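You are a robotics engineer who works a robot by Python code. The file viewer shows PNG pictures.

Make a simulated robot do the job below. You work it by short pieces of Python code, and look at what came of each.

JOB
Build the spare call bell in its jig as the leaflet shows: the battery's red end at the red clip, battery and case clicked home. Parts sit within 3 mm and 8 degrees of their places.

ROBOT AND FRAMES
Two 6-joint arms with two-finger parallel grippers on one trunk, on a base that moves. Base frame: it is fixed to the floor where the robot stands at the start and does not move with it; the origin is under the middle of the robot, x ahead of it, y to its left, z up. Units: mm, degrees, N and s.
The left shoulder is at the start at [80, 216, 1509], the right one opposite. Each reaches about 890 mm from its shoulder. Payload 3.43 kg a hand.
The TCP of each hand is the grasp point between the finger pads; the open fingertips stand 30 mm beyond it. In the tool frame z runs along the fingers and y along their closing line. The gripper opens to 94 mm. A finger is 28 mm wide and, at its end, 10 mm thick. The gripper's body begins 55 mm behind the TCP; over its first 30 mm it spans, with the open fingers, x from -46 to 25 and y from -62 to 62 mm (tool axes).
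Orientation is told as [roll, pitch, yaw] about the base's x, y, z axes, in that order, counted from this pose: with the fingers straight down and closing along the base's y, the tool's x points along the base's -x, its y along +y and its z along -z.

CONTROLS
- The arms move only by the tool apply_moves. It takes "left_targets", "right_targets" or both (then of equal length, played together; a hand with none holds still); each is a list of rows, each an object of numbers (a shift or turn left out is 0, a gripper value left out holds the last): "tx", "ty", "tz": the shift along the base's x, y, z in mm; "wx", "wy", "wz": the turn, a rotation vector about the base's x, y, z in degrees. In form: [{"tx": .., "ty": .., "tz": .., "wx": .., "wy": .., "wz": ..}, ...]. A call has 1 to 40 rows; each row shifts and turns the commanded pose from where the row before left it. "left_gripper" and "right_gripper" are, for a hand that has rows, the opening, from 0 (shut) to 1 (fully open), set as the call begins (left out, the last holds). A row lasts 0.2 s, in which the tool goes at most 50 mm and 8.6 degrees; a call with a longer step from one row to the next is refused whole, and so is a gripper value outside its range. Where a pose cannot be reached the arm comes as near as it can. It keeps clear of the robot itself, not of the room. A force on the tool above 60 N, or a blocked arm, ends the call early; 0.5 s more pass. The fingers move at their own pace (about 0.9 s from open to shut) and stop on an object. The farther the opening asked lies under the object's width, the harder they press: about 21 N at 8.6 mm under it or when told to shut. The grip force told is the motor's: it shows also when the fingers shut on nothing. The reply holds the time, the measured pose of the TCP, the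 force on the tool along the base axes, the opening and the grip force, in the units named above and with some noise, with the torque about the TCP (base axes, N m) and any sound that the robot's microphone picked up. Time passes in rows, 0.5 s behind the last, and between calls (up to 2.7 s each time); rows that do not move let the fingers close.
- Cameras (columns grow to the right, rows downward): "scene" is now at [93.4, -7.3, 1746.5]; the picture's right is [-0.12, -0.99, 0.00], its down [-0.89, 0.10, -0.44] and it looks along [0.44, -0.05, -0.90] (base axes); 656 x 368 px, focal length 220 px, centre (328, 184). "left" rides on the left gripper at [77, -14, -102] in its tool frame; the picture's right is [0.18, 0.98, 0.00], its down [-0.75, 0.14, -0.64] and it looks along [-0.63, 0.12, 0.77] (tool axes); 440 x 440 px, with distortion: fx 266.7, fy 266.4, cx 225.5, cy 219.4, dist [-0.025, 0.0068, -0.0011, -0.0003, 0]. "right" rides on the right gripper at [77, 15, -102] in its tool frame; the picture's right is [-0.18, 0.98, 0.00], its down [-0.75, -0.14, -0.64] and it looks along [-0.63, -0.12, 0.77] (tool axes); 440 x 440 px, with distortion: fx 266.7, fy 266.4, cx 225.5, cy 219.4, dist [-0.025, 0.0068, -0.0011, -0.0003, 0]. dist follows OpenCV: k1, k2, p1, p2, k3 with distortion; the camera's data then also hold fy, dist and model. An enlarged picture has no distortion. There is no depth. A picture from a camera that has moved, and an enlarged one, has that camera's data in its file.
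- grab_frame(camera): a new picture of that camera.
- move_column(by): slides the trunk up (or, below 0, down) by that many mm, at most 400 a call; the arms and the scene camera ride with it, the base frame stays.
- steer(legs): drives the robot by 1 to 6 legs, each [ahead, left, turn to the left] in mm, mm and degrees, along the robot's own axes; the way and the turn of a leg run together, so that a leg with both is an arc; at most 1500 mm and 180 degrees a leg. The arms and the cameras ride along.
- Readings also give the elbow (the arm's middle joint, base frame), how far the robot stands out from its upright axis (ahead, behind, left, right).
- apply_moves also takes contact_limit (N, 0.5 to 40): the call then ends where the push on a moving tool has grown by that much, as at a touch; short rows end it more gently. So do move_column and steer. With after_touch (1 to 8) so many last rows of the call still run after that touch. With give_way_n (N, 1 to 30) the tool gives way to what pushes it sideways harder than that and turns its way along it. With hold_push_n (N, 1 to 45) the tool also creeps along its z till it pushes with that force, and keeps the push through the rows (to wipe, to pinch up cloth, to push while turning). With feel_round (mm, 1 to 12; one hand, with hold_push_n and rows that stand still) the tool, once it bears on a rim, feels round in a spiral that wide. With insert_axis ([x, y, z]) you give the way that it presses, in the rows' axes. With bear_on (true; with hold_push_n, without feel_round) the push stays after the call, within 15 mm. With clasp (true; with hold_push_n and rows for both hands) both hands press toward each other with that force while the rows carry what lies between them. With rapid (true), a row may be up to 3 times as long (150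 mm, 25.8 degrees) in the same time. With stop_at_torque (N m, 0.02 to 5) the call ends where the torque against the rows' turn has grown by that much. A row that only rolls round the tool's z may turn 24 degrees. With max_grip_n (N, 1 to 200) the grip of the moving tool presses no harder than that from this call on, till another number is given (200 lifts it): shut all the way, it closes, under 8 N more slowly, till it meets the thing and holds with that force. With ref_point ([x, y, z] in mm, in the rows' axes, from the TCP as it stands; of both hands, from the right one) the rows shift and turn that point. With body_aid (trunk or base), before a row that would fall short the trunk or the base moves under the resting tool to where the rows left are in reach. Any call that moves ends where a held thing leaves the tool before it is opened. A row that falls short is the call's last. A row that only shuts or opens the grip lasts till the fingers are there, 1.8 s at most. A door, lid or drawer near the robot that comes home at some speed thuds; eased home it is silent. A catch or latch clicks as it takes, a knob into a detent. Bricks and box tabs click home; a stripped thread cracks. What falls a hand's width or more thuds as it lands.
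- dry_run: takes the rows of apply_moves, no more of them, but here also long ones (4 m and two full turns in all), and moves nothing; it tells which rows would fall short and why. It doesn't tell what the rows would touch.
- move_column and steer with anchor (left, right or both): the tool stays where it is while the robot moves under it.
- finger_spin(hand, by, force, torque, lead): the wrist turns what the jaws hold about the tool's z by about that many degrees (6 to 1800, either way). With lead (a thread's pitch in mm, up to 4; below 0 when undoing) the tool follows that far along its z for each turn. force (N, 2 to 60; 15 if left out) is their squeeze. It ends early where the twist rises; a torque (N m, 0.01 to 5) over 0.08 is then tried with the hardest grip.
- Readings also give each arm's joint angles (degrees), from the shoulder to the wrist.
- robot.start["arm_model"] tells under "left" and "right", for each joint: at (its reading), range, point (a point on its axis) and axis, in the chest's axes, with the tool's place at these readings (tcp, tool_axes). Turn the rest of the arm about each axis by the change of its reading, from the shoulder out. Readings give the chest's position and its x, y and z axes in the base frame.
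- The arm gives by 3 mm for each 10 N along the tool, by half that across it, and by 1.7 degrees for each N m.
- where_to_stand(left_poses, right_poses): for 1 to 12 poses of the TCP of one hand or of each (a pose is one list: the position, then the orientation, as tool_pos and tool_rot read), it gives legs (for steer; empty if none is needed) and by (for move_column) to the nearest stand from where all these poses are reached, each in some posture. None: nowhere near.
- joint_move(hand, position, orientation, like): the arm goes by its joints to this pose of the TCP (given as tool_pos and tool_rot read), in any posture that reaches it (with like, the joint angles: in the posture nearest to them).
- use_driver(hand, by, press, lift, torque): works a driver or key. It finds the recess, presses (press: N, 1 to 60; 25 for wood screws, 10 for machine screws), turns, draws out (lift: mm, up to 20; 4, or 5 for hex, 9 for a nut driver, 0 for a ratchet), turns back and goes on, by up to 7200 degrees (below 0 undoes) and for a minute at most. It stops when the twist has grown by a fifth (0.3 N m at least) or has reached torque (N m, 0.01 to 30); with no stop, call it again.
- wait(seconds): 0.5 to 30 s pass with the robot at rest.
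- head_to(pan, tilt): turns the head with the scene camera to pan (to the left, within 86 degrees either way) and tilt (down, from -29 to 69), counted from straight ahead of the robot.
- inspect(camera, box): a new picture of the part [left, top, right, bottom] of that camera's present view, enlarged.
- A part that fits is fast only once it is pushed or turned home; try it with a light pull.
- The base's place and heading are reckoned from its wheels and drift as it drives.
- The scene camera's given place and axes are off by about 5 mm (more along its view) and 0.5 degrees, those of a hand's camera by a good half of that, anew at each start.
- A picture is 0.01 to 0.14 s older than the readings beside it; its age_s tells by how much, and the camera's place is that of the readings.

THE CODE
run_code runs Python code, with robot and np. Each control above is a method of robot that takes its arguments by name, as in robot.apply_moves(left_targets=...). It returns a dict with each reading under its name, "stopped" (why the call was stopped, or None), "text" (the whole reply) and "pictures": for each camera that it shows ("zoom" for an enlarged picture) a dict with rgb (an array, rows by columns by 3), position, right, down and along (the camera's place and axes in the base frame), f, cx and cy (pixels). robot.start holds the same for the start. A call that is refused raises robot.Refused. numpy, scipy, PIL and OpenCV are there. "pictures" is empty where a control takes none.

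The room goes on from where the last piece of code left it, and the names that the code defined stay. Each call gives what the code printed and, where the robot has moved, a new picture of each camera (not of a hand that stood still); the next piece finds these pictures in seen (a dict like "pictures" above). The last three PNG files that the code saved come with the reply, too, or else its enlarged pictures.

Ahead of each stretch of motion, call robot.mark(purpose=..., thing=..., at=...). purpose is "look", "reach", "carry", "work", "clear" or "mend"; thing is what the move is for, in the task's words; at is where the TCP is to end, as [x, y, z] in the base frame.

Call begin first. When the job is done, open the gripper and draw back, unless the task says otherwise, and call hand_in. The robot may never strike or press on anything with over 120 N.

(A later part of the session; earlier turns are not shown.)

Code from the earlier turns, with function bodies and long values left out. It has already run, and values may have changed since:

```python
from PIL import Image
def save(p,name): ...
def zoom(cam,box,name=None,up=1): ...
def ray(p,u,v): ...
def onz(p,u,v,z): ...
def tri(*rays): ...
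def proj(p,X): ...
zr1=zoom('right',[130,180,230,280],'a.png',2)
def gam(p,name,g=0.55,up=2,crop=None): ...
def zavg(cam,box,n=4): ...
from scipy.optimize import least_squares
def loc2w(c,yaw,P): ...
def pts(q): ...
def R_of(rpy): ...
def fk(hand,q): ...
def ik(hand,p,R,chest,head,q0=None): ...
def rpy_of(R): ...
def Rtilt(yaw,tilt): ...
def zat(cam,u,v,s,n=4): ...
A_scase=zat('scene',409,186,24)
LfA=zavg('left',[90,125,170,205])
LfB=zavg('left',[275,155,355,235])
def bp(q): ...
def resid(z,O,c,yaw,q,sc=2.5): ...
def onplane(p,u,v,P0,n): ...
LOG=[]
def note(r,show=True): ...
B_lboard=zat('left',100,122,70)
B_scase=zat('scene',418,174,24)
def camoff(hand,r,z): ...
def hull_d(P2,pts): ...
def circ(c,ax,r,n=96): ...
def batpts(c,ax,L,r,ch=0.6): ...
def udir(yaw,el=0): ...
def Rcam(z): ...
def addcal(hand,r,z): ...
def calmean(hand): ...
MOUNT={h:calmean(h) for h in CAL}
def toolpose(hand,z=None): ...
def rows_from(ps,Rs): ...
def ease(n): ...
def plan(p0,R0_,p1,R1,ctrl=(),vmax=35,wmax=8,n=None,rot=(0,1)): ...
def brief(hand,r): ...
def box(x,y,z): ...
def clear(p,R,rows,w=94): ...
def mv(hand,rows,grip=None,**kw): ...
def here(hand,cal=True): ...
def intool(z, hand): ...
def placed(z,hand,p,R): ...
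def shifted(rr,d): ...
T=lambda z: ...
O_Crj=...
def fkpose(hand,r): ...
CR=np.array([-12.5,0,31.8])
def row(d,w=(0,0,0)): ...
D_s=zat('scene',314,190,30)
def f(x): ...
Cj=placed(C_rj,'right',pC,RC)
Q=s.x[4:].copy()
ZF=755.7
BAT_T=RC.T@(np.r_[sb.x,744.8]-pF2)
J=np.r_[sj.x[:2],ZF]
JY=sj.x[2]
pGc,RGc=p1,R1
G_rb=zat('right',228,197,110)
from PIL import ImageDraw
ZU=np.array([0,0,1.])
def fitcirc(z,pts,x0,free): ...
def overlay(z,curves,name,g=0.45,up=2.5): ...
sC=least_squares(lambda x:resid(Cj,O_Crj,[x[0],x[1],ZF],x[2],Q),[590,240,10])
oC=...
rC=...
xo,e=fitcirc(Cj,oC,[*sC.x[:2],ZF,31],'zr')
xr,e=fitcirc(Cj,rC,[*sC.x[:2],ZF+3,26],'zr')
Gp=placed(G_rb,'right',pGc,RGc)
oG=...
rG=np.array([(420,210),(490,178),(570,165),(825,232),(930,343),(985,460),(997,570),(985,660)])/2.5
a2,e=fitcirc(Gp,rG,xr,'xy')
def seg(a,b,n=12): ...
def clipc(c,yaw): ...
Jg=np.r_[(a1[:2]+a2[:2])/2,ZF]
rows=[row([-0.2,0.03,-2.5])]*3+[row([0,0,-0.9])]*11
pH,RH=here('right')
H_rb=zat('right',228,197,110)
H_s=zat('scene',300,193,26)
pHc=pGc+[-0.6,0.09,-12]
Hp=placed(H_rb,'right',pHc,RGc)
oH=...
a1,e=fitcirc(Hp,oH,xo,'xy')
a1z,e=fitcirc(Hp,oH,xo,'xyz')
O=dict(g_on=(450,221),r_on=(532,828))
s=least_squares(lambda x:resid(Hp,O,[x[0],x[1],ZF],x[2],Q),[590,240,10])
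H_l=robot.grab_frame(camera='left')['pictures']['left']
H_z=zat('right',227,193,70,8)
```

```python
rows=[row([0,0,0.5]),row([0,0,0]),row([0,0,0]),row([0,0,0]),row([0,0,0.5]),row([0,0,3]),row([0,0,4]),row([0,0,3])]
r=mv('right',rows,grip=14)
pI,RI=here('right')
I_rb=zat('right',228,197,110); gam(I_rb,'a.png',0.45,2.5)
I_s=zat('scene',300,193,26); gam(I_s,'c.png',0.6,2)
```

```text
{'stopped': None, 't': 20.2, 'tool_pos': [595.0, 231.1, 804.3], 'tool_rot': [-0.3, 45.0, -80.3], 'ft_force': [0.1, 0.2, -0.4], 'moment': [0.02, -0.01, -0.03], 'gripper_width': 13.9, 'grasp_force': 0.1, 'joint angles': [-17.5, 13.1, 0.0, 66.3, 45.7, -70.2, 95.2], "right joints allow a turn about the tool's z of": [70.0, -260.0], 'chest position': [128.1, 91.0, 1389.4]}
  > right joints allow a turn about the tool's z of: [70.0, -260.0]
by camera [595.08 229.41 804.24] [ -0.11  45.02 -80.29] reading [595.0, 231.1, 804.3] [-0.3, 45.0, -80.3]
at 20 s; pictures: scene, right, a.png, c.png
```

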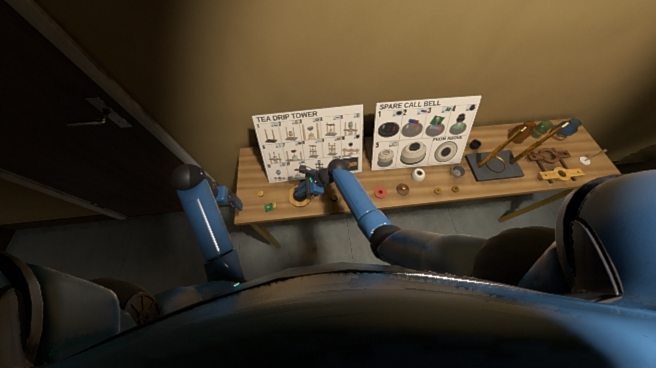

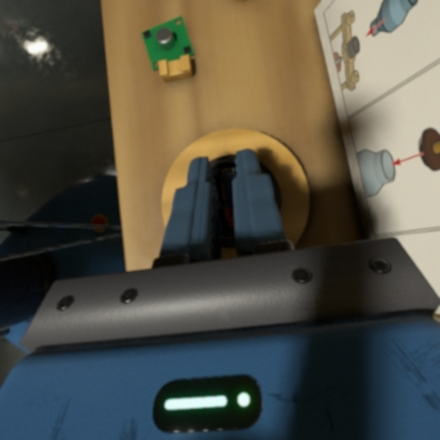

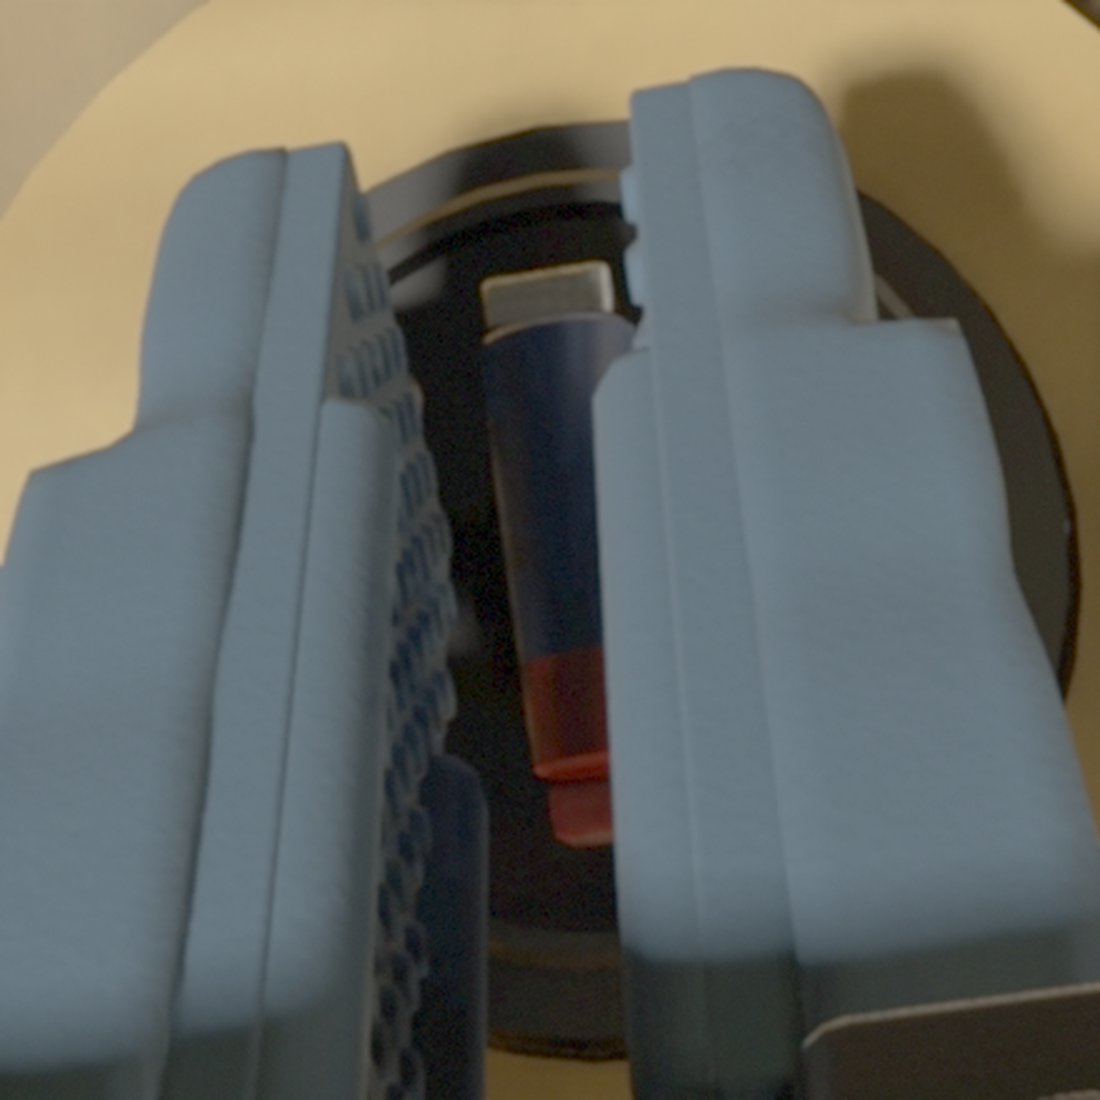

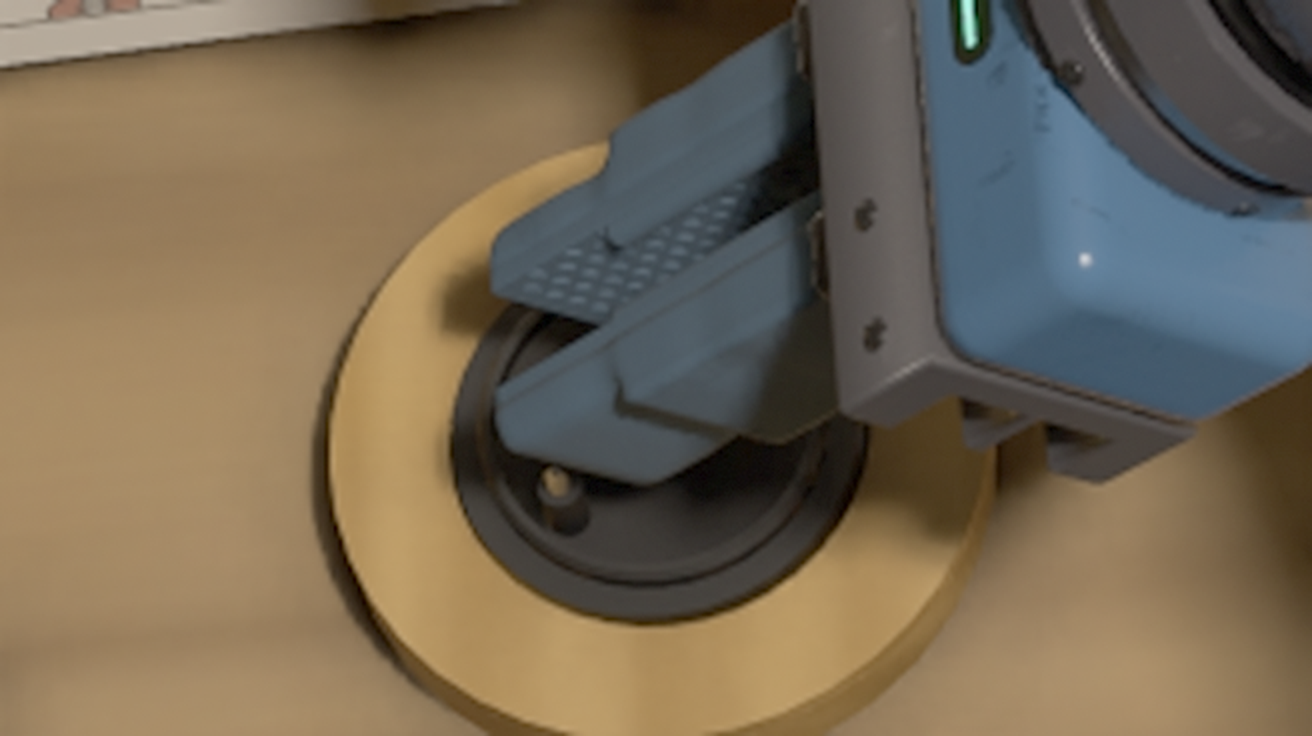

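```python
pIc=pHc+[0,0,11.3]; Ip=placed(I_rb,'right',pIc,RGc)
O=dict(g_on=(479,277),g_of=(609,260),r_on=(555,849),r_in=(547,790))
s=least_squares(lambda x:resid(Ip,O,[x[0],x[1],ZF],x[2],Q),[590,240,10]); print(s.x,s.fun)
eI=np.array([(481,338),(520,320),(570,312),(615,314),(500,500),(520,657),(533,772),(560,782),(600,779)])/2.5
for h in (5,7,9):
    sb=least_squares(lambda x:hull_d(proj(Ip,batpts([x[0],x[1],ZF+h],udir(x[2]),28.02,5.0)),eI),[592,243,10]); print(h,sb.x,sb.fun.round(1))
print('corner',pIc+RGc@CR)
robot.mark(purpose='work',thing='battery',at=[float(v) for v in pIc-[0,0,8]])
rows=[row([0,0,0])]*2+[row([0,0,-1.2])]*2+[row([0,0,-0.7])]*14
r=mv('right',rows,grip=0,contact_limit=18)
pK,RK=here('right'); print('corner above floor',pK+RK@CR-Jg)
K_s=zat('scene',300,193,26); gam(K_s,'c.png',0.6,2)
```

```text
[591.77 243.53   9.59] [ 1.48  1.81 -1.19  0.64 -0.44 -3.09  0.24  0.74]
5 [591.22 244.39  10.1 ] [ 2.7  2.4  2.5  3.4 -1.5 -1.   2.7  3.9  4.1]
7 [591.55 244.05  10.25] [ 2.2  1.6  1.6  2.3 -1.4 -0.7  2.   2.6  2.8]
9 [591.88 243.7   10.34] [ 1.7  0.8  0.6  1.2 -1.3 -0.5  1.3  1.4  1.5]
corner [592.24 244.07 772.5 ]
{'stopped': None, 't': 24.1, 'tool_pos': [594.9, 229.8, 799.0], 'tool_rot': [0.0, 45.3, -80.2], 'ft_force': [-0.4, -0.5, 11.8], 'moment': [0.1, 0.03, 0.02], 'gripper_width': 0.0, 'grasp_force': 16.6, 'joint angles': [-17.3, 13.7, 0.0, 63.9, 46.6, -68.9, 93.5], "right joints allow a turn about the tool's z of": [80.0, -260.0], 'chest position': [125.8, 90.0, 1390.2]}
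  > right joints allow a turn about the tool's z of: [80.0, -260.0]
  > heard: snap
by camera [596.33 229.8  799.27] [  0.25  45.33 -80.11] reading [594.9, 229.8, 799.0] [0.0, 45.3, -80.2]
corner above floor [ 2.12 -0.34 12.32]
at 24 s; pictures: scene, right, c.png
```

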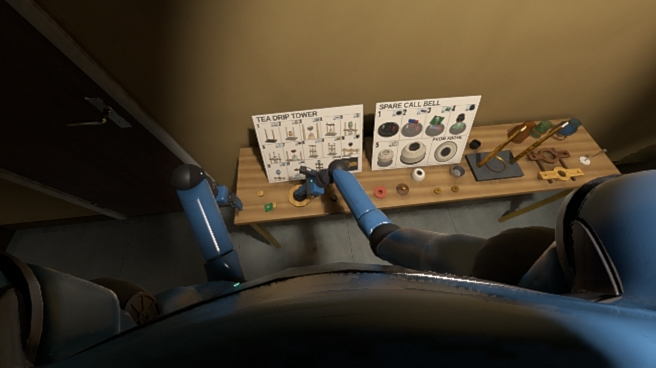

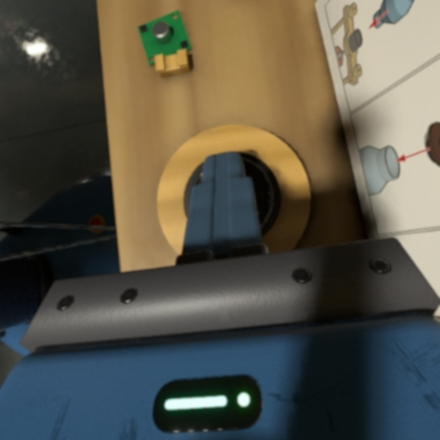

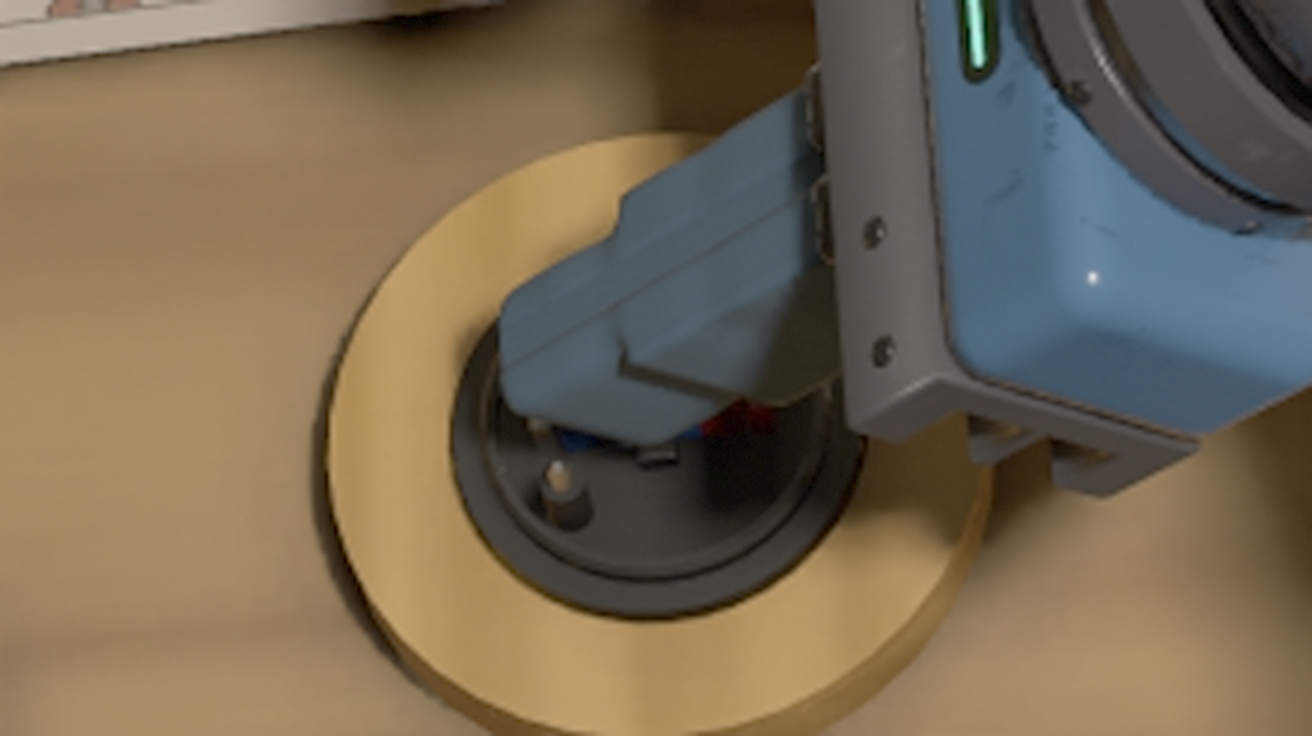

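```python
pKc=pIc+[0,0,-12.2]
print('case top',onz(A_scase,690/2,320/2,773)); gam(B_scase,'b.png',0.8,2)
print('scene bias at jig',onz(D_s,226/2,478/2,ZF+9.8)-loc2w(Jg,10,[-16.5,0,9.8]),onz(D_s,413/2,460/2,ZF+9.8)-loc2w(Jg,10,[16.5,0,9.8]))
print('case by right cam',onz(zr1,276/2,740/2,773))
p1=np.array([716,-280,830.]); R1=R_of([0,0,5])
rows=plan(pKc,RGc,p1,R1,ctrl=[pKc+[0,0,130],[640,0,890],p1+[-10,20,50]],vmax=40,rot=(0.06,1))
print(len(rows),clear(pKc,RGc,rows,76),rows[:2])
print(robot.dry_run(right_targets=rows)['text'])
```

```text
case top [ 716.88 -277.29  773.  ]
scene bias at jig [[-5.59 -1.43  0.  ]] [[-5.98 -1.01  0.  ]]
case by right cam [ 720.09 -281.43  773.  ]
18 [ 36.44 807.69 770.15] [{'tx': 0.10074742002575476, 'ty': -0.5096367666072013, 'tz': 9.661588000247207, 'wx': 0.0, 'wy': 0.0, 'wz': 0.0}, {'tx': 0.9006055008113663, 'ty': -4.510353102095792, 'tz': 18.745065511384496, 'wx': 0.0, 'wy': 0.0, 'wz': 0.0}]
every row is in reach
at 24 s; pictures: scene, b.png
```

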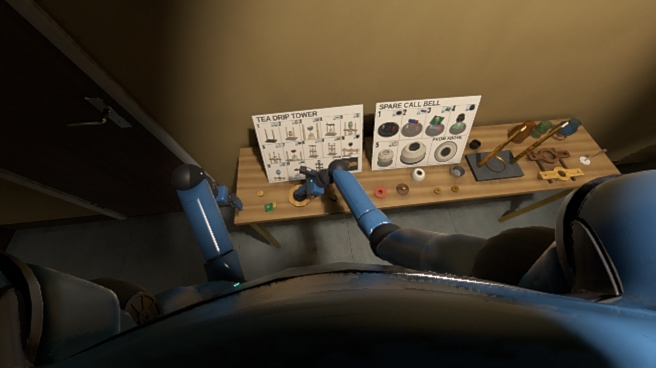

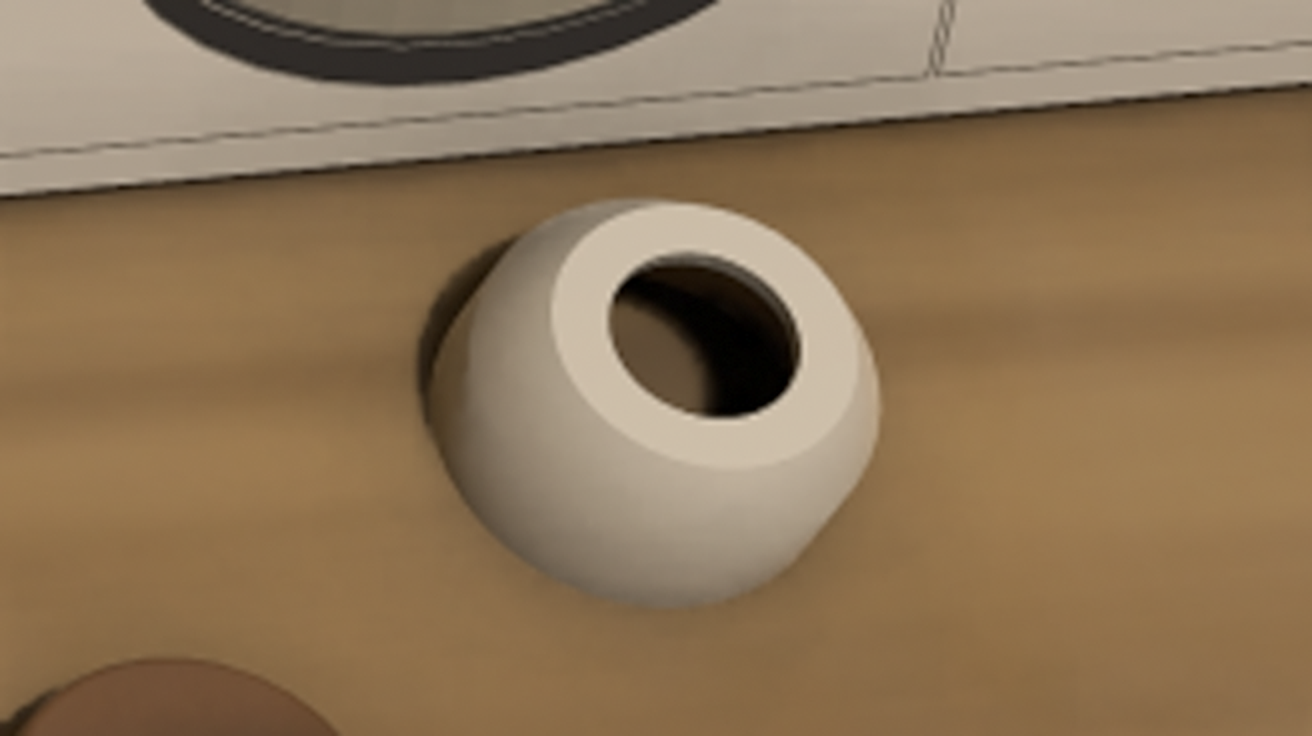

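```python
p1=np.array([719,-278,830.])
rows=plan(pKc,RGc,p1,R1,ctrl=[pKc+[0,0,130],[640,0,890],p1+[-10,20,50]],vmax=40,rot=(0.06,1))
robot.mark(purpose='clear',thing='battery',at=[float(v) for v in p1])
r=mv('right',rows[:2])
r=mv('right',rows[2:],grip=78)
pRc,RRc=p1.copy(),R1.copy()
pM,RM=here('right')
M_s=zat('scene',300,195,22,8); gam(M_s,'c.png',0.55,2)
```

```text
{'stopped': None, 't': 25.0, 'tool_pos': [594.5, 225.6, 821.5], 'tool_rot': [-0.3, 44.8, -80.5], 'ft_force': [-0.6, 1.4, -1.7], 'moment': [0.04, 0.01, -0.04], 'gripper_width': 0.0, 'grasp_force': 16.2, 'joint angles': [-16.8, 12.0, 0.0, 70.8, 44.9, -73.0, 97.3], "right joints allow a turn about the tool's z of": [70.0, -270.0], 'chest position': [127.4, 90.1, 1389.0]}
  > right joints allow a turn about the tool's z of: [70.0, -270.0]
{'stopped': None, 't': 28.7, 'tool_pos': [719.2, -277.7, 831.7], 'tool_rot': [0.0, 0.0, 5.1], 'ft_force': [-0.1, -1.0, -0.1], 'moment': [-0.01, 0.0, 0.0], 'gripper_width': 78.5, 'grasp_force': 0.1, 'joint angles': [29.8, 25.0, 0.0, 64.5, 0.0, -89.4, -24.8], "right joints allow a turn about the tool's z of": [190.0, -140.0], 'chest position': [128.0, 90.1, 1389.2]}
  > right joints allow a turn about the tool's z of: [190.0, -140.0]
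by camera [ 718.98 -277.22  832.12] [ 0.06 -0.08  5.22] reading [719.2, -277.7, 831.7] [0.0, 0.0, 5.1]
at 29 s; pictures: scene, right, c.png
```

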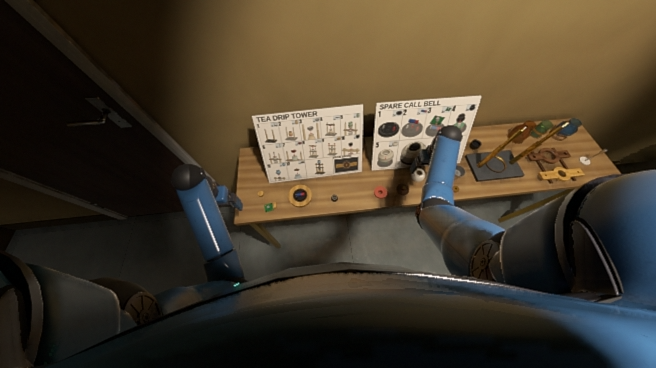

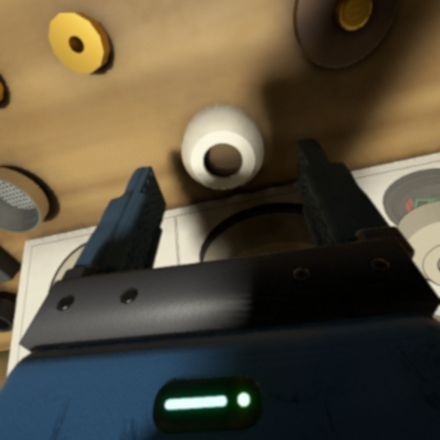

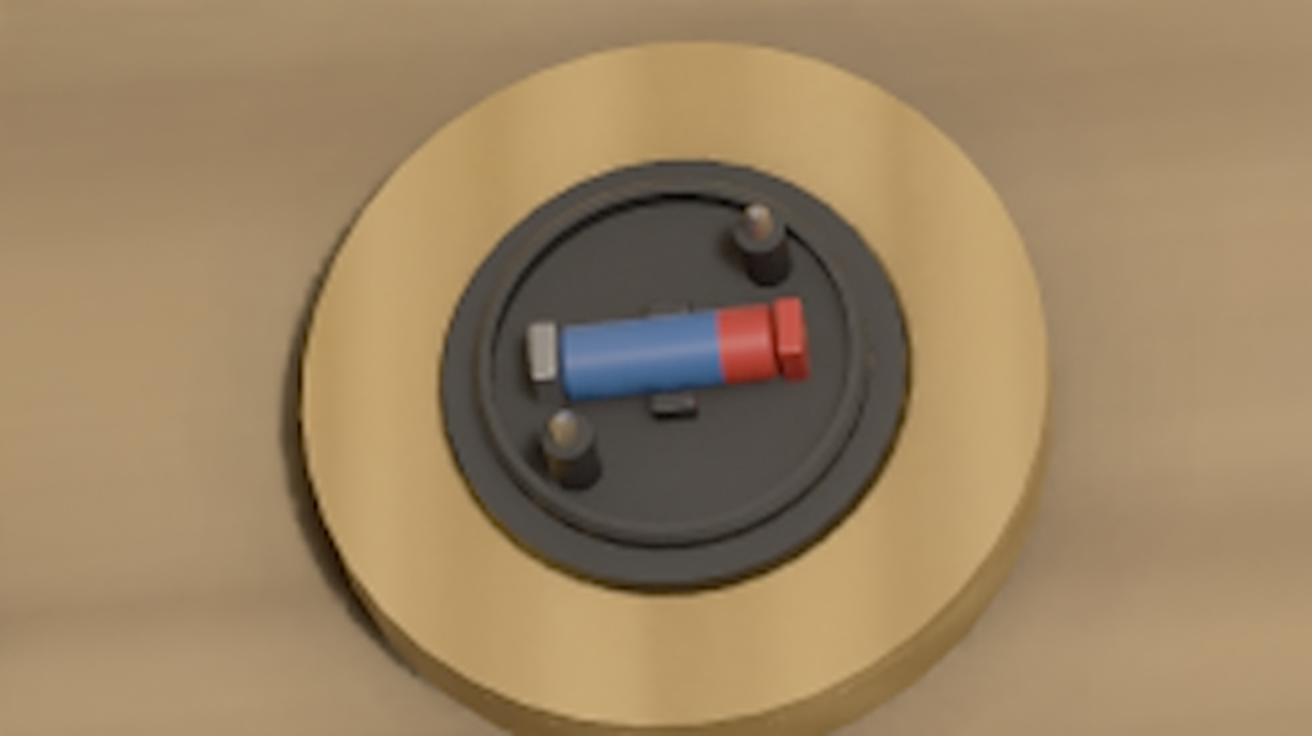

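```python
ZT=739.8
def boardpts(x,z=ZT+1.6):
    # x: cx, cy, heading of the holes' diagonal, corner radius, hole radius
    e=lambda a:np.array([np.cos(np.radians(x[2]+a)),np.sin(np.radians(x[2]+a)),0]); c=np.array([x[0],x[1],z])
    return dict(c0=c+x[3]*e(0),c1=c+x[3]*e(90),c2=c+x[3]*e(180),c3=c+x[3]*e(270),h0=c+x[4]*e(0),h2=c+x[4]*e(180))
def fitboard(z,O,sc,zz=ZT+1.6,x0=(532,369,65,24.8,19)):
    s=least_squares(lambda x:(proj(z,[boardpts(x,zz)[k] for k in O])-np.array(list(O.values()))/sc).ravel(),x0); return s.x,s.fun.round(1)
OB=dict(c2=(245,238),c1=(690,241),c3=(381,663),h2=(314,295),h0=(728,620))
print(fitboard(B_lboard,OB,2))
gl=robot.grab_frame(camera='left')['pictures']['left']; addcal('left',LOG[-1],gl)
LP=np.array([q['left_tool_pos'] for q in LOG]); LR=np.array([q['left_tool_rot'] for q in LOG]); print(LP.mean(0),LP.std(0),LR.mean(0),toolpose('left',gl)[0],toolpose('left',B_lboard)[0])
pL0=LP.mean(0); RL0=R_of(LR.mean(0))
xb,_=fitboard(placed(B_lboard,'left',pL0,RL0),OB,2); print(xb)
p1=np.array([xb[0],xb[1],812.]); R1=R_of([0,0,xb[2]+19])
rows=plan(pL0,RL0,p1,R1,ctrl=[p1+[-5,10,70]],vmax=25); print(len(rows),clear(pL0,RL0,rows,20)); d=robot.dry_run(left_targets=rows); print(d['text'])
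if 'every row' in d['text']:
    robot.mark(purpose='reach',thing='circuit board',at=[float(p1[0]),float(p1[1]),774.])
    r=mv('left',rows,grip=20); pLc,RLc=p1.copy(),R1.copy()
    pN,RN=here('left')
```

```text
(array([534.56, 371.8 ,  65.18,  25.09,  19.04]), array([-0.3,  0.1, -0.4,  0.6, -0.2,  0.4,  0.6, -0.6,  0.4, -0.4]))
[469.49 477.29 913.26] [0.61 0.25 0.61] [ 0.2  -0.01 10.  ] [472.24 478.42 912.64] [470.43 478.91 913.2 ]
[533.57 370.29  65.1   25.08  19.03]
13 [ 95.82 867.   782.  ]
every row is in reach
{'stopped': None, 't': 31.7, 'tool_pos': [534.5, 370.2, 812.0], 'tool_rot': [-0.4, 0.0, 84.4], 'ft_force': [-0.2, -0.2, 0.2], 'moment': [0.0, 0.0, -0.01], 'gripper_width': 20.0, 'grasp_force': 0.1, 'joint angles': [-1.8, 1.8, 0.0, 93.0, 0.1, -94.4, 76.2], "left joints allow a turn about the tool's z of": [240.0, -90.0], 'chest position': [127.8, 90.1, 1389.2]}
  > left joints allow a turn about the tool's z of: [240.0, -90.0]
by camera [535.29 369.93 811.68] [-0.24 -0.03 84.5 ] reading [534.5, 370.2, 812.0] [-0.4, 0.0, 84.4]
at 32 s; pictures: scene, left
```

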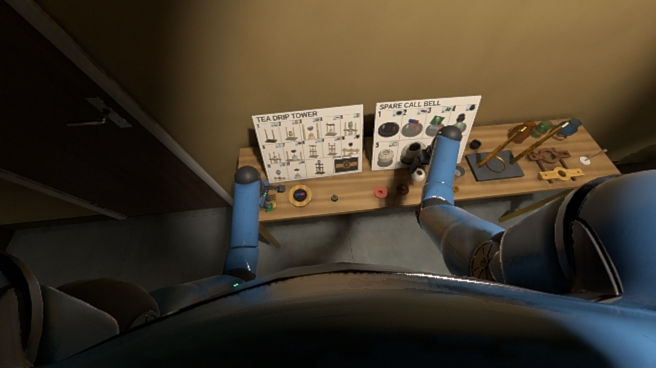

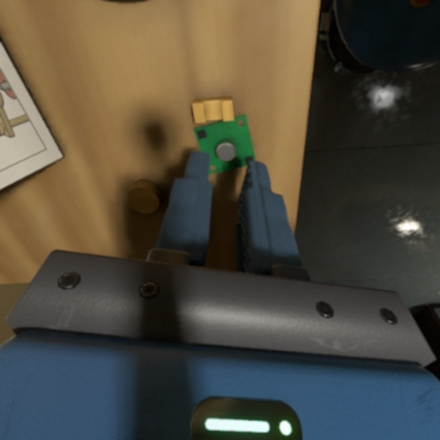

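```python
N_b=zat('left',226,138,96); gam(N_b,'a.png',0.6,2.5)
N_f=zat('left',228,190,96); gam(N_f,'b.png',0.5,2.5)
def pair(z1,z2,name,g=0.5,up=2):
    ims=[Image.fromarray(((np.asarray(z['rgb'])/255.)**g*255).astype('uint8')) for z in (z1,z2)]
    ims=[i.resize((int(i.width*up),int(i.height*up)),Image.LANCZOS) for i in ims]
    im=Image.new('RGB',(ims[0].width+ims[1].width,max(i.height for i in ims))); im.paste(ims[0],(0,0)); im.paste(ims[1],(ims[0].width,0)); im.save(name)
pair(LfA,LfB,'c.png')
```

```text
at 32 s; pictures: a.png, b.png, c.png
```

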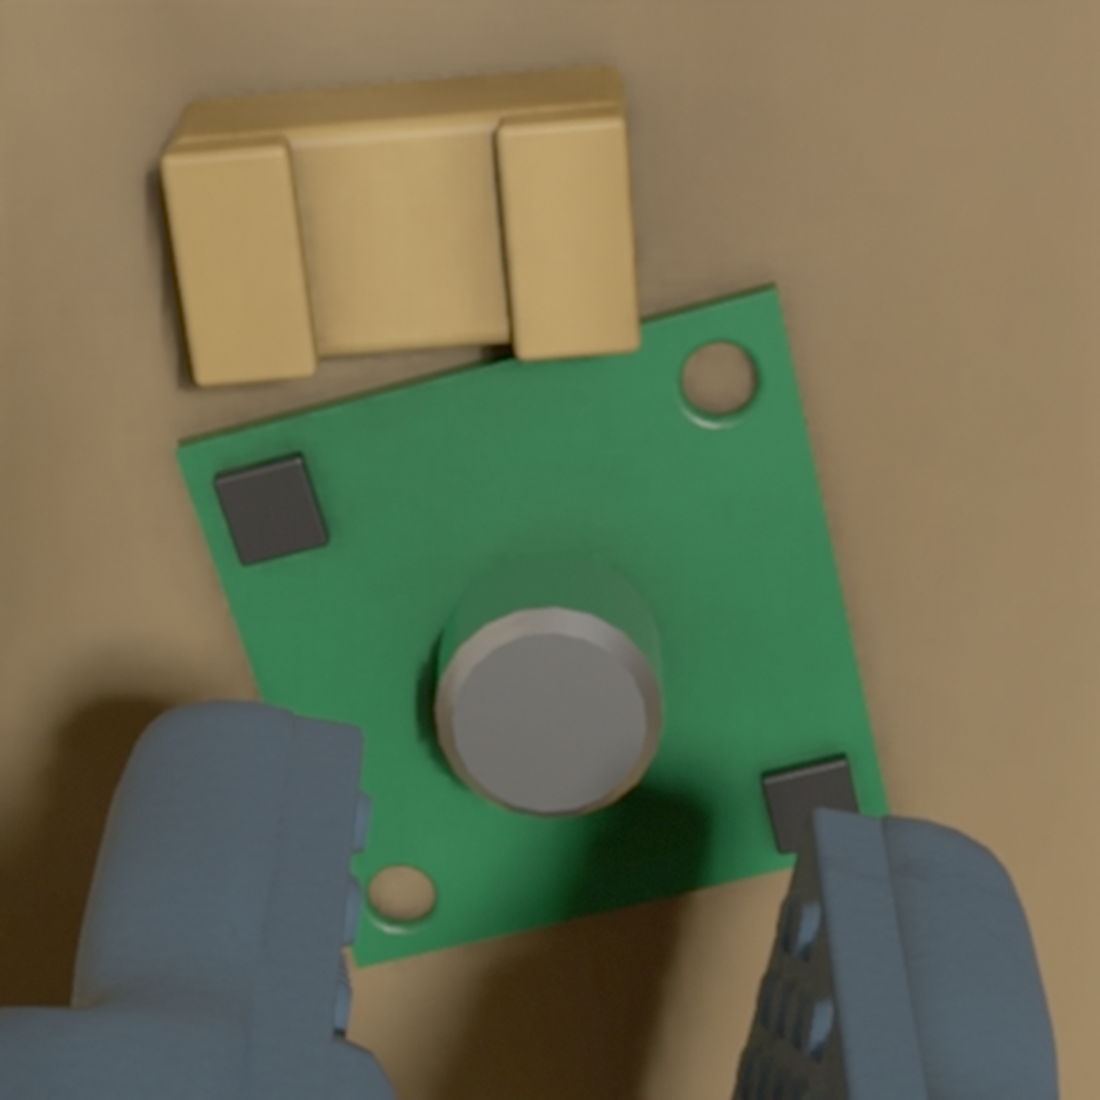

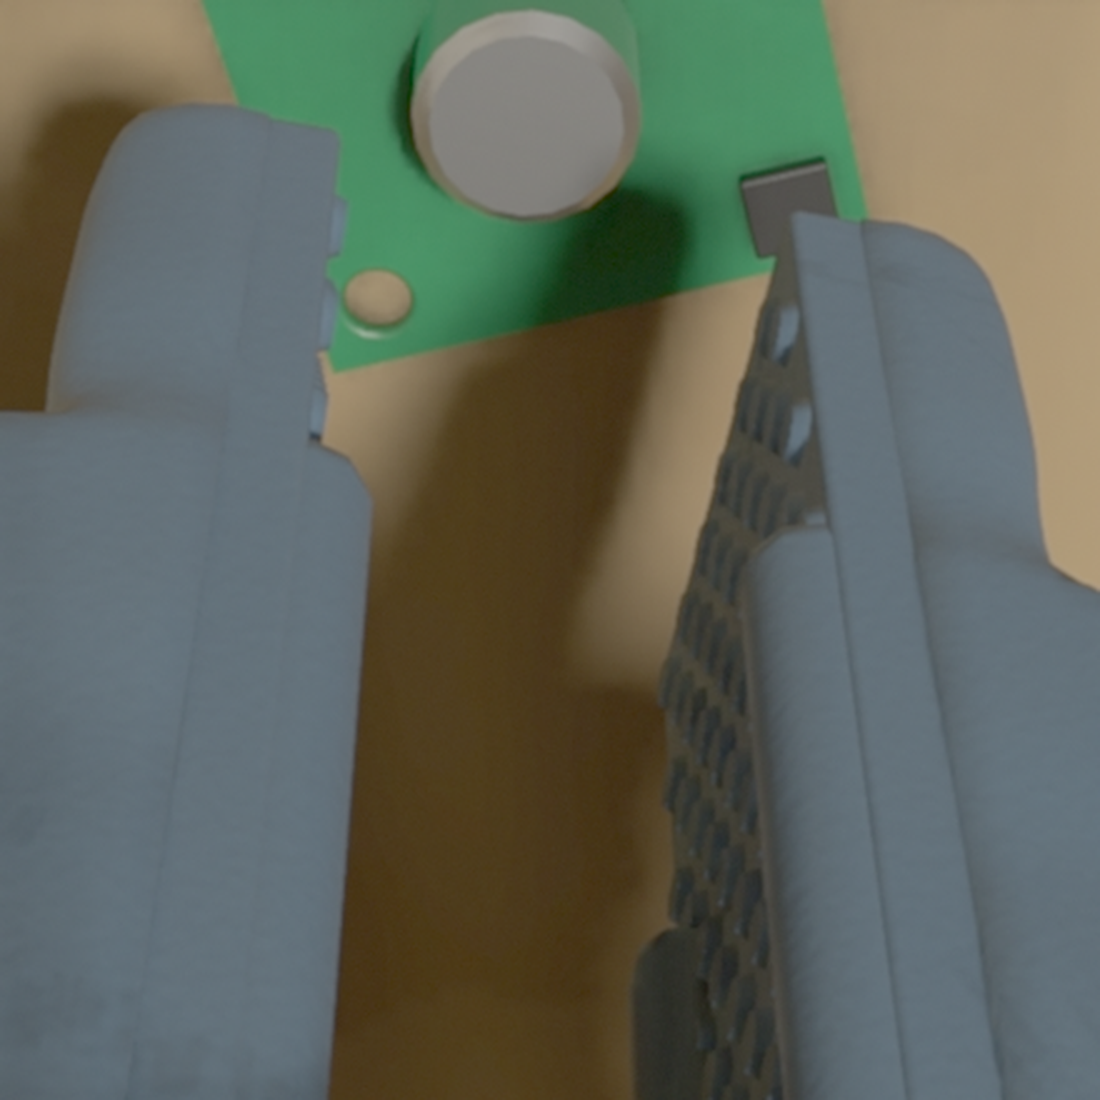

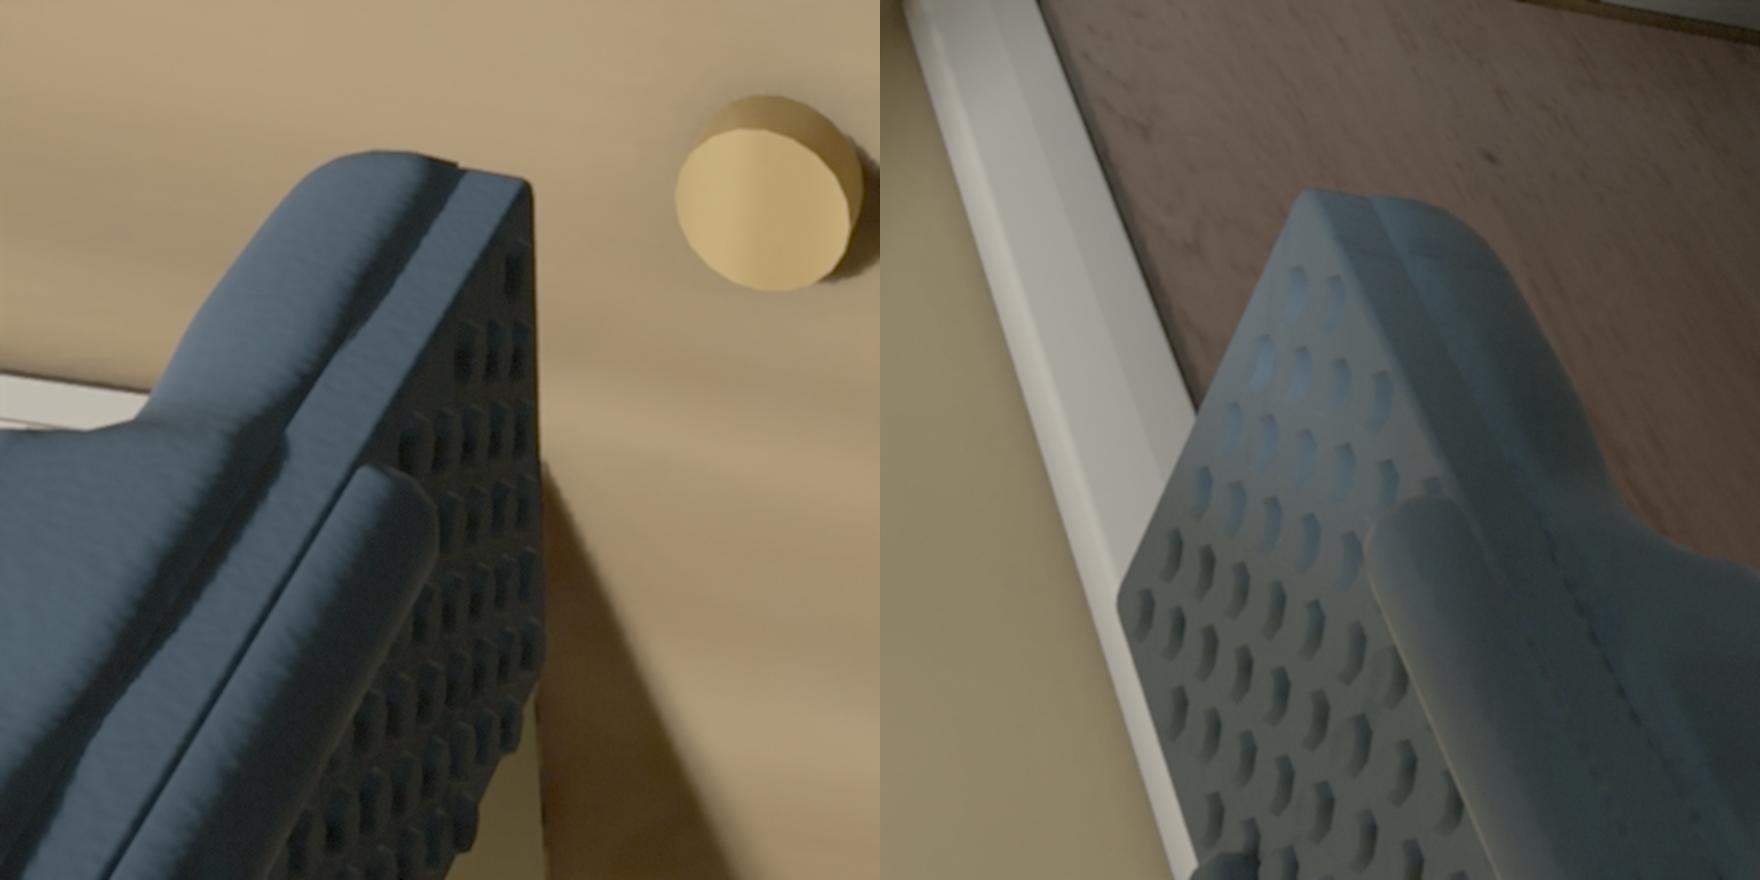

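```python
TL=lambda z:intool(z,'left')
print('A front',tri(shifted(ray(TL(LfA),533/2,179/2),[0,47,0]),shifted(ray(TL(N_f),341/2.5,129/2.5),[0,10,0])))
print('B front',tri(shifted(ray(TL(LfB),422/2,187/2),[0,-47,0]),shifted(ray(TL(N_f),792/2.5,210/2.5),[0,-10,0])))
print('B back',tri(shifted(ray(TL(LfB),234/2,596/2),[0,-47,0]),shifted(ray(TL(N_f),662/2.5,672/2.5),[0,-10,0])))
Np=placed(N_b,'left',pLc,RN)
ON=dict(c2=(775,289),c3=(177,448),c0=(356,967),h2=(720,387),h0=(401,901))
for zz in (740,741.4,743,745):
    x,e=fitboard(Np,ON,2.5,zz); print(zz,x,e,'switch',tri(ray(Np,550/2.5,723/2.5),(np.r_[x[:2],0],ZU)))
print('cradle',[onz(Np,u/2.5,v/2.5,751) for u,v in [(195,388),(640,350)]])
print(calmean('left')[0].T@calmean('left')[1], MOUNT['left'][0].T@MOUNT['left'][1]); print(calmean('right')[0].T@calmean('right')[1], MOUNT['right'][0].T@MOUNT['right'][1])
```

```text
A front (array([12.47, -1.3 , 28.15]), [0.0, 0.0])
B front (array([11.86,  0.27, 28.94]), [0.08, 0.08])
B back (array([-14.73,  -0.19,  28.12]), [0.12, 0.12])
740 [533.84 372.76  64.93  25.29  19.21] [ 0.8  0.9 -0.3  0.7  0.1  0.7 -0.3 -1.1 -0.2 -1.3] switch (array([533.83, 372.76, 749.08]), [0.0, 0.0])
741.4 [533.89 372.11  64.93  25.08  19.06] [ 0.8  0.9 -0.3  0.7  0.1  0.7 -0.3 -1.1 -0.2 -1.3] switch (array([533.89, 372.11, 750.41]), [0.0, 0.0])
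743 [533.95 371.38  64.93  24.85  18.88] [ 0.8  0.9 -0.3  0.7  0.1  0.7 -0.3 -1.1 -0.2 -1.3] switch (array([533.95, 371.38, 751.93]), [0.0, 0.0])
745 [534.02 370.46  64.93  24.56  18.66] [ 0.8  0.9 -0.3  0.7  0.1  0.7 -0.3 -1.1 -0.2 -1.3] switch (array([534.02, 370.46, 753.82]), [0.0, 0.0])
cradle [array([554.73, 354.19, 751.  ]), array([531.07, 349.97, 751.  ])]
[-76.11  14.61 101.73] [-76.36  14.64 102.  ]
[-77.17 -14.01 101.44] [-77.87 -14.29 100.87]
at 32 s; pictures: none, as the robot has not moved
```

```python
TIPL=np.array([-1.3,-0.55,28.5])
d=np.array([534.0,371.6,745.9])-(pLc+RN@TIPL); print(d)
rows=[row([d[0]/3,d[1]/3,-5])]*3+[row([0,0,-5])]*2+[row([0,0,-4]),row([0,0,-3]),row([0,0,-2])]+[row([0,0,(d[2]+34)/3])]*3
r=mv('left',rows,contact_limit=3); pLc=pLc+d
pO,RO=here('left'); print(pLc)
O_f=zat('left',228,180,120); gam(O_f,'a.png',0.5,2.5)
O_s=zat('scene',270,205,24); gam(O_s,'b.png',0.6,2)
```

```text
[ -0.37   0.07 -37.6 ]
{'stopped': None, 't': 34.3, 'tool_pos': [533.1, 370.0, 773.7], 'tool_rot': [-0.4, 0.0, 84.3], 'ft_force': [0.3, -0.1, 0.2], 'moment': [0.0, 0.0, -0.02], 'gripper_width': 20.0, 'grasp_force': 0.1, 'joint angles': [-1.7, 2.3, 0.0, 85.5, 0.1, -87.4, 75.9], "left joints allow a turn about the tool's z of": [240.0, -90.0], 'chest position': [127.9, 90.0, 1389.2]}
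  > left joints allow a turn about the tool's z of: [240.0, -90.0]
by camera [534.72 369.83 773.88] [-0.24 -0.03 84.39] reading [533.1, 370.0, 773.7] [-0.4, 0.0, 84.3]
[533.21 370.36 774.4 ]
at 34 s; pictures: scene, left, a.png, b.png
```

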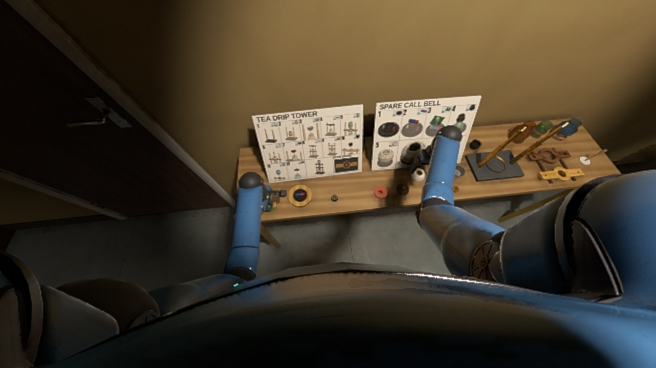

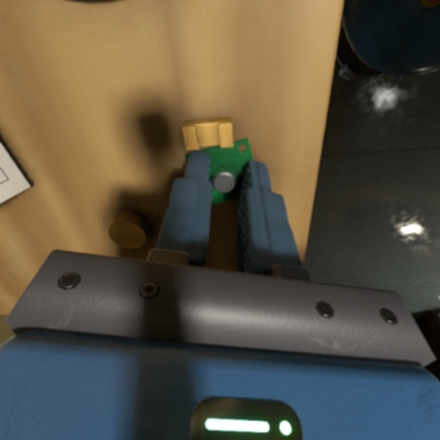

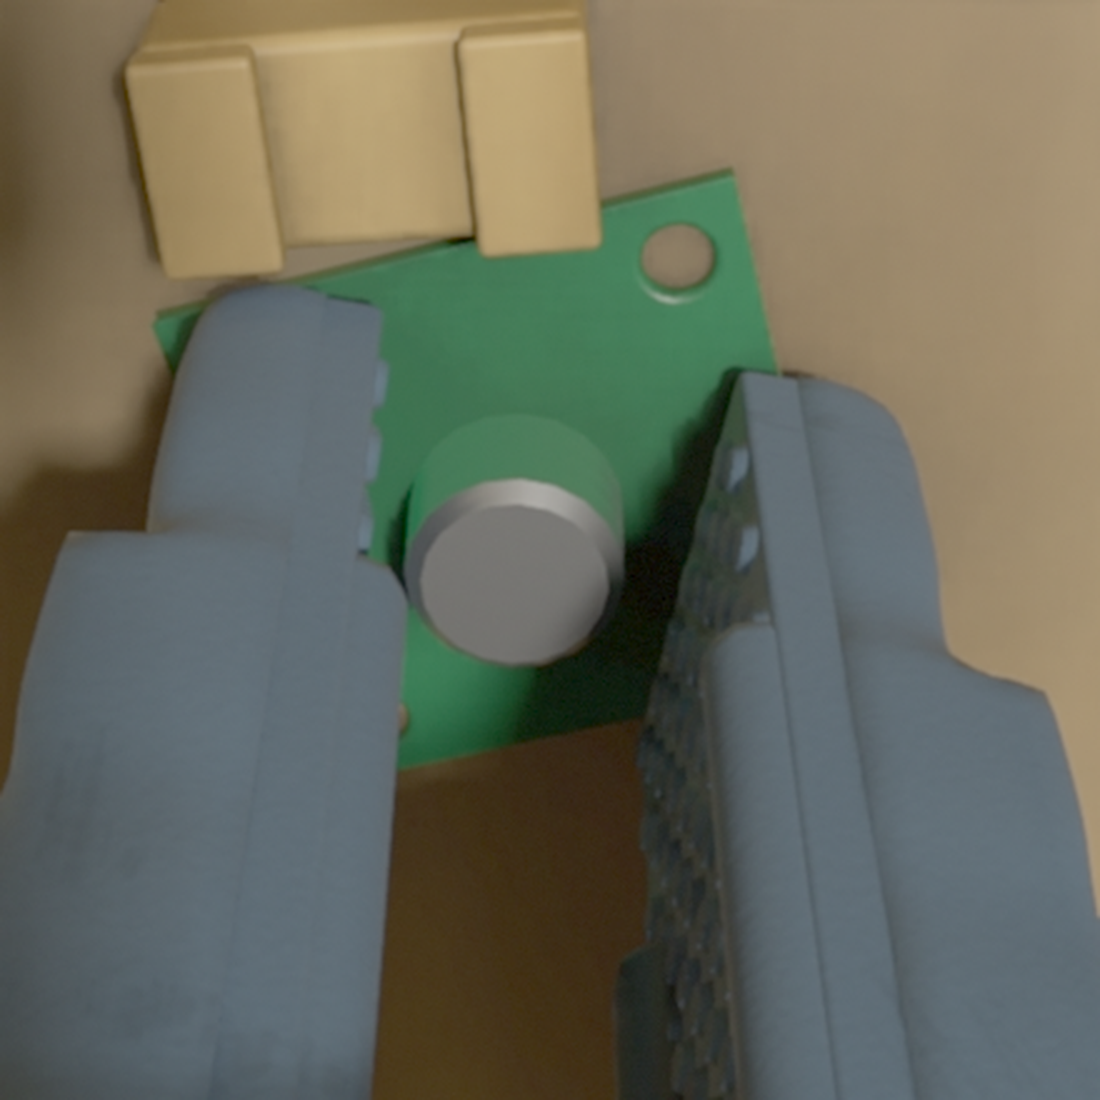

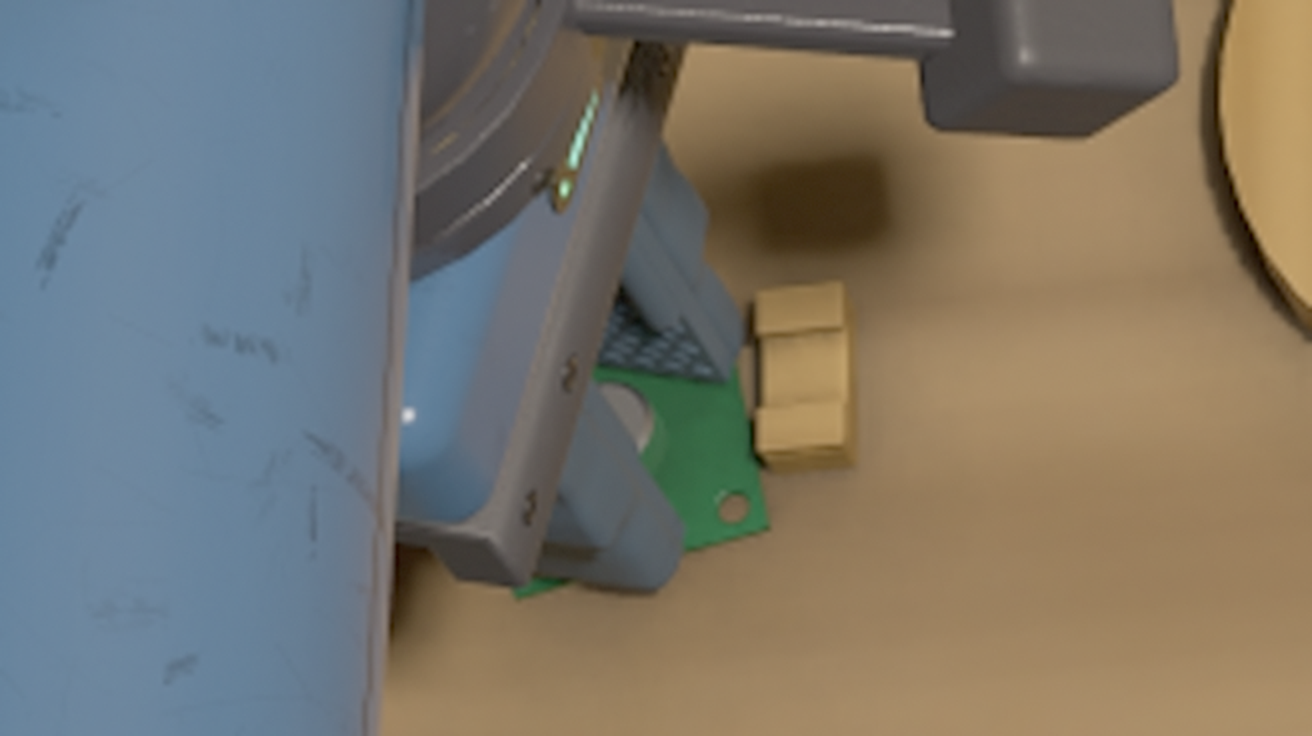

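```python
def bpts(x):
    P=boardpts([x[0],x[1],x[3],24.8,18.85],x[2]); P['sw']=np.array([x[0],x[1],x[2]+8.9]); return P
def fitb(z,O,sc,x0,free='xyza'):
    x0=np.array(x0,float); idx=[i for i,c in enumerate('xyza') if c in free]
    def f(v):
        x=x0.copy(); x[idx]=v; P=bpts(x); return (proj(z,[P[k] for k in O])-np.array(list(O.values()))/sc).ravel()
    s=least_squares(f,x0[idx]); x=x0.copy(); x[idx]=s.x; return x,s.fun.round(1)
Op=placed(O_f,'left',pLc,RO)
OO=dict(c2=(733,175),c3=(152,323),h2=(678,263),sw=(514,583))
print(fitb(Op,OO,2.5,[534,371,743.3,65]),fitb(Op,OO,2.5,[534,371,743.3,65],'xya'),'tip',pLc+RO@TIPL)
r=mv('left',[row([0,0,0])],grip=0,max_grip_n=12)
pP,RP=here('left')
P_f=zat('left',228,180,120); gam(P_f,'a.png',0.5,2.5)
```

```text
(array([534.47, 370.83, 743.79,  65.08]), array([ 0.1,  0.5, -0. , -0.1, -0.3, -0.6,  0.2,  0.2])) (array([534.46, 371.07, 743.3 ,  65.07]), array([-0.2,  0.7,  0.5, -0.2, -0.5, -0.5,  0.2, -0.2])) tip [534.  371.6 745.9]
{'stopped': None, 't': 35.6, 'tool_pos': [534.7, 370.3, 773.9], 'tool_rot': [-0.4, 0.0, 84.4], 'ft_force': [-0.2, 0.1, 0.0], 'mean force': [0.06, 0.03, -0.13], 'moment': [0.02, -0.03, 0.0], 'gripper_width': 12.2, 'grasp_force': 11.2, 'joint angles': [-1.7, 2.4, 0.0, 85.3, 0.1, -87.5, 76.0], "left joints allow a turn about the tool's z of": [240.0, -90.0], 'chest position': [128.0, 90.1, 1389.2]}
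  > left joints allow a turn about the tool's z of: [240.0, -90.0]
by camera [536.09 370.1  774.95] [-0.18  0.01 84.33] reading [534.7, 370.3, 773.9] [-0.4, 0.0, 84.4]
at 36 s; pictures: scene, left, a.png
```

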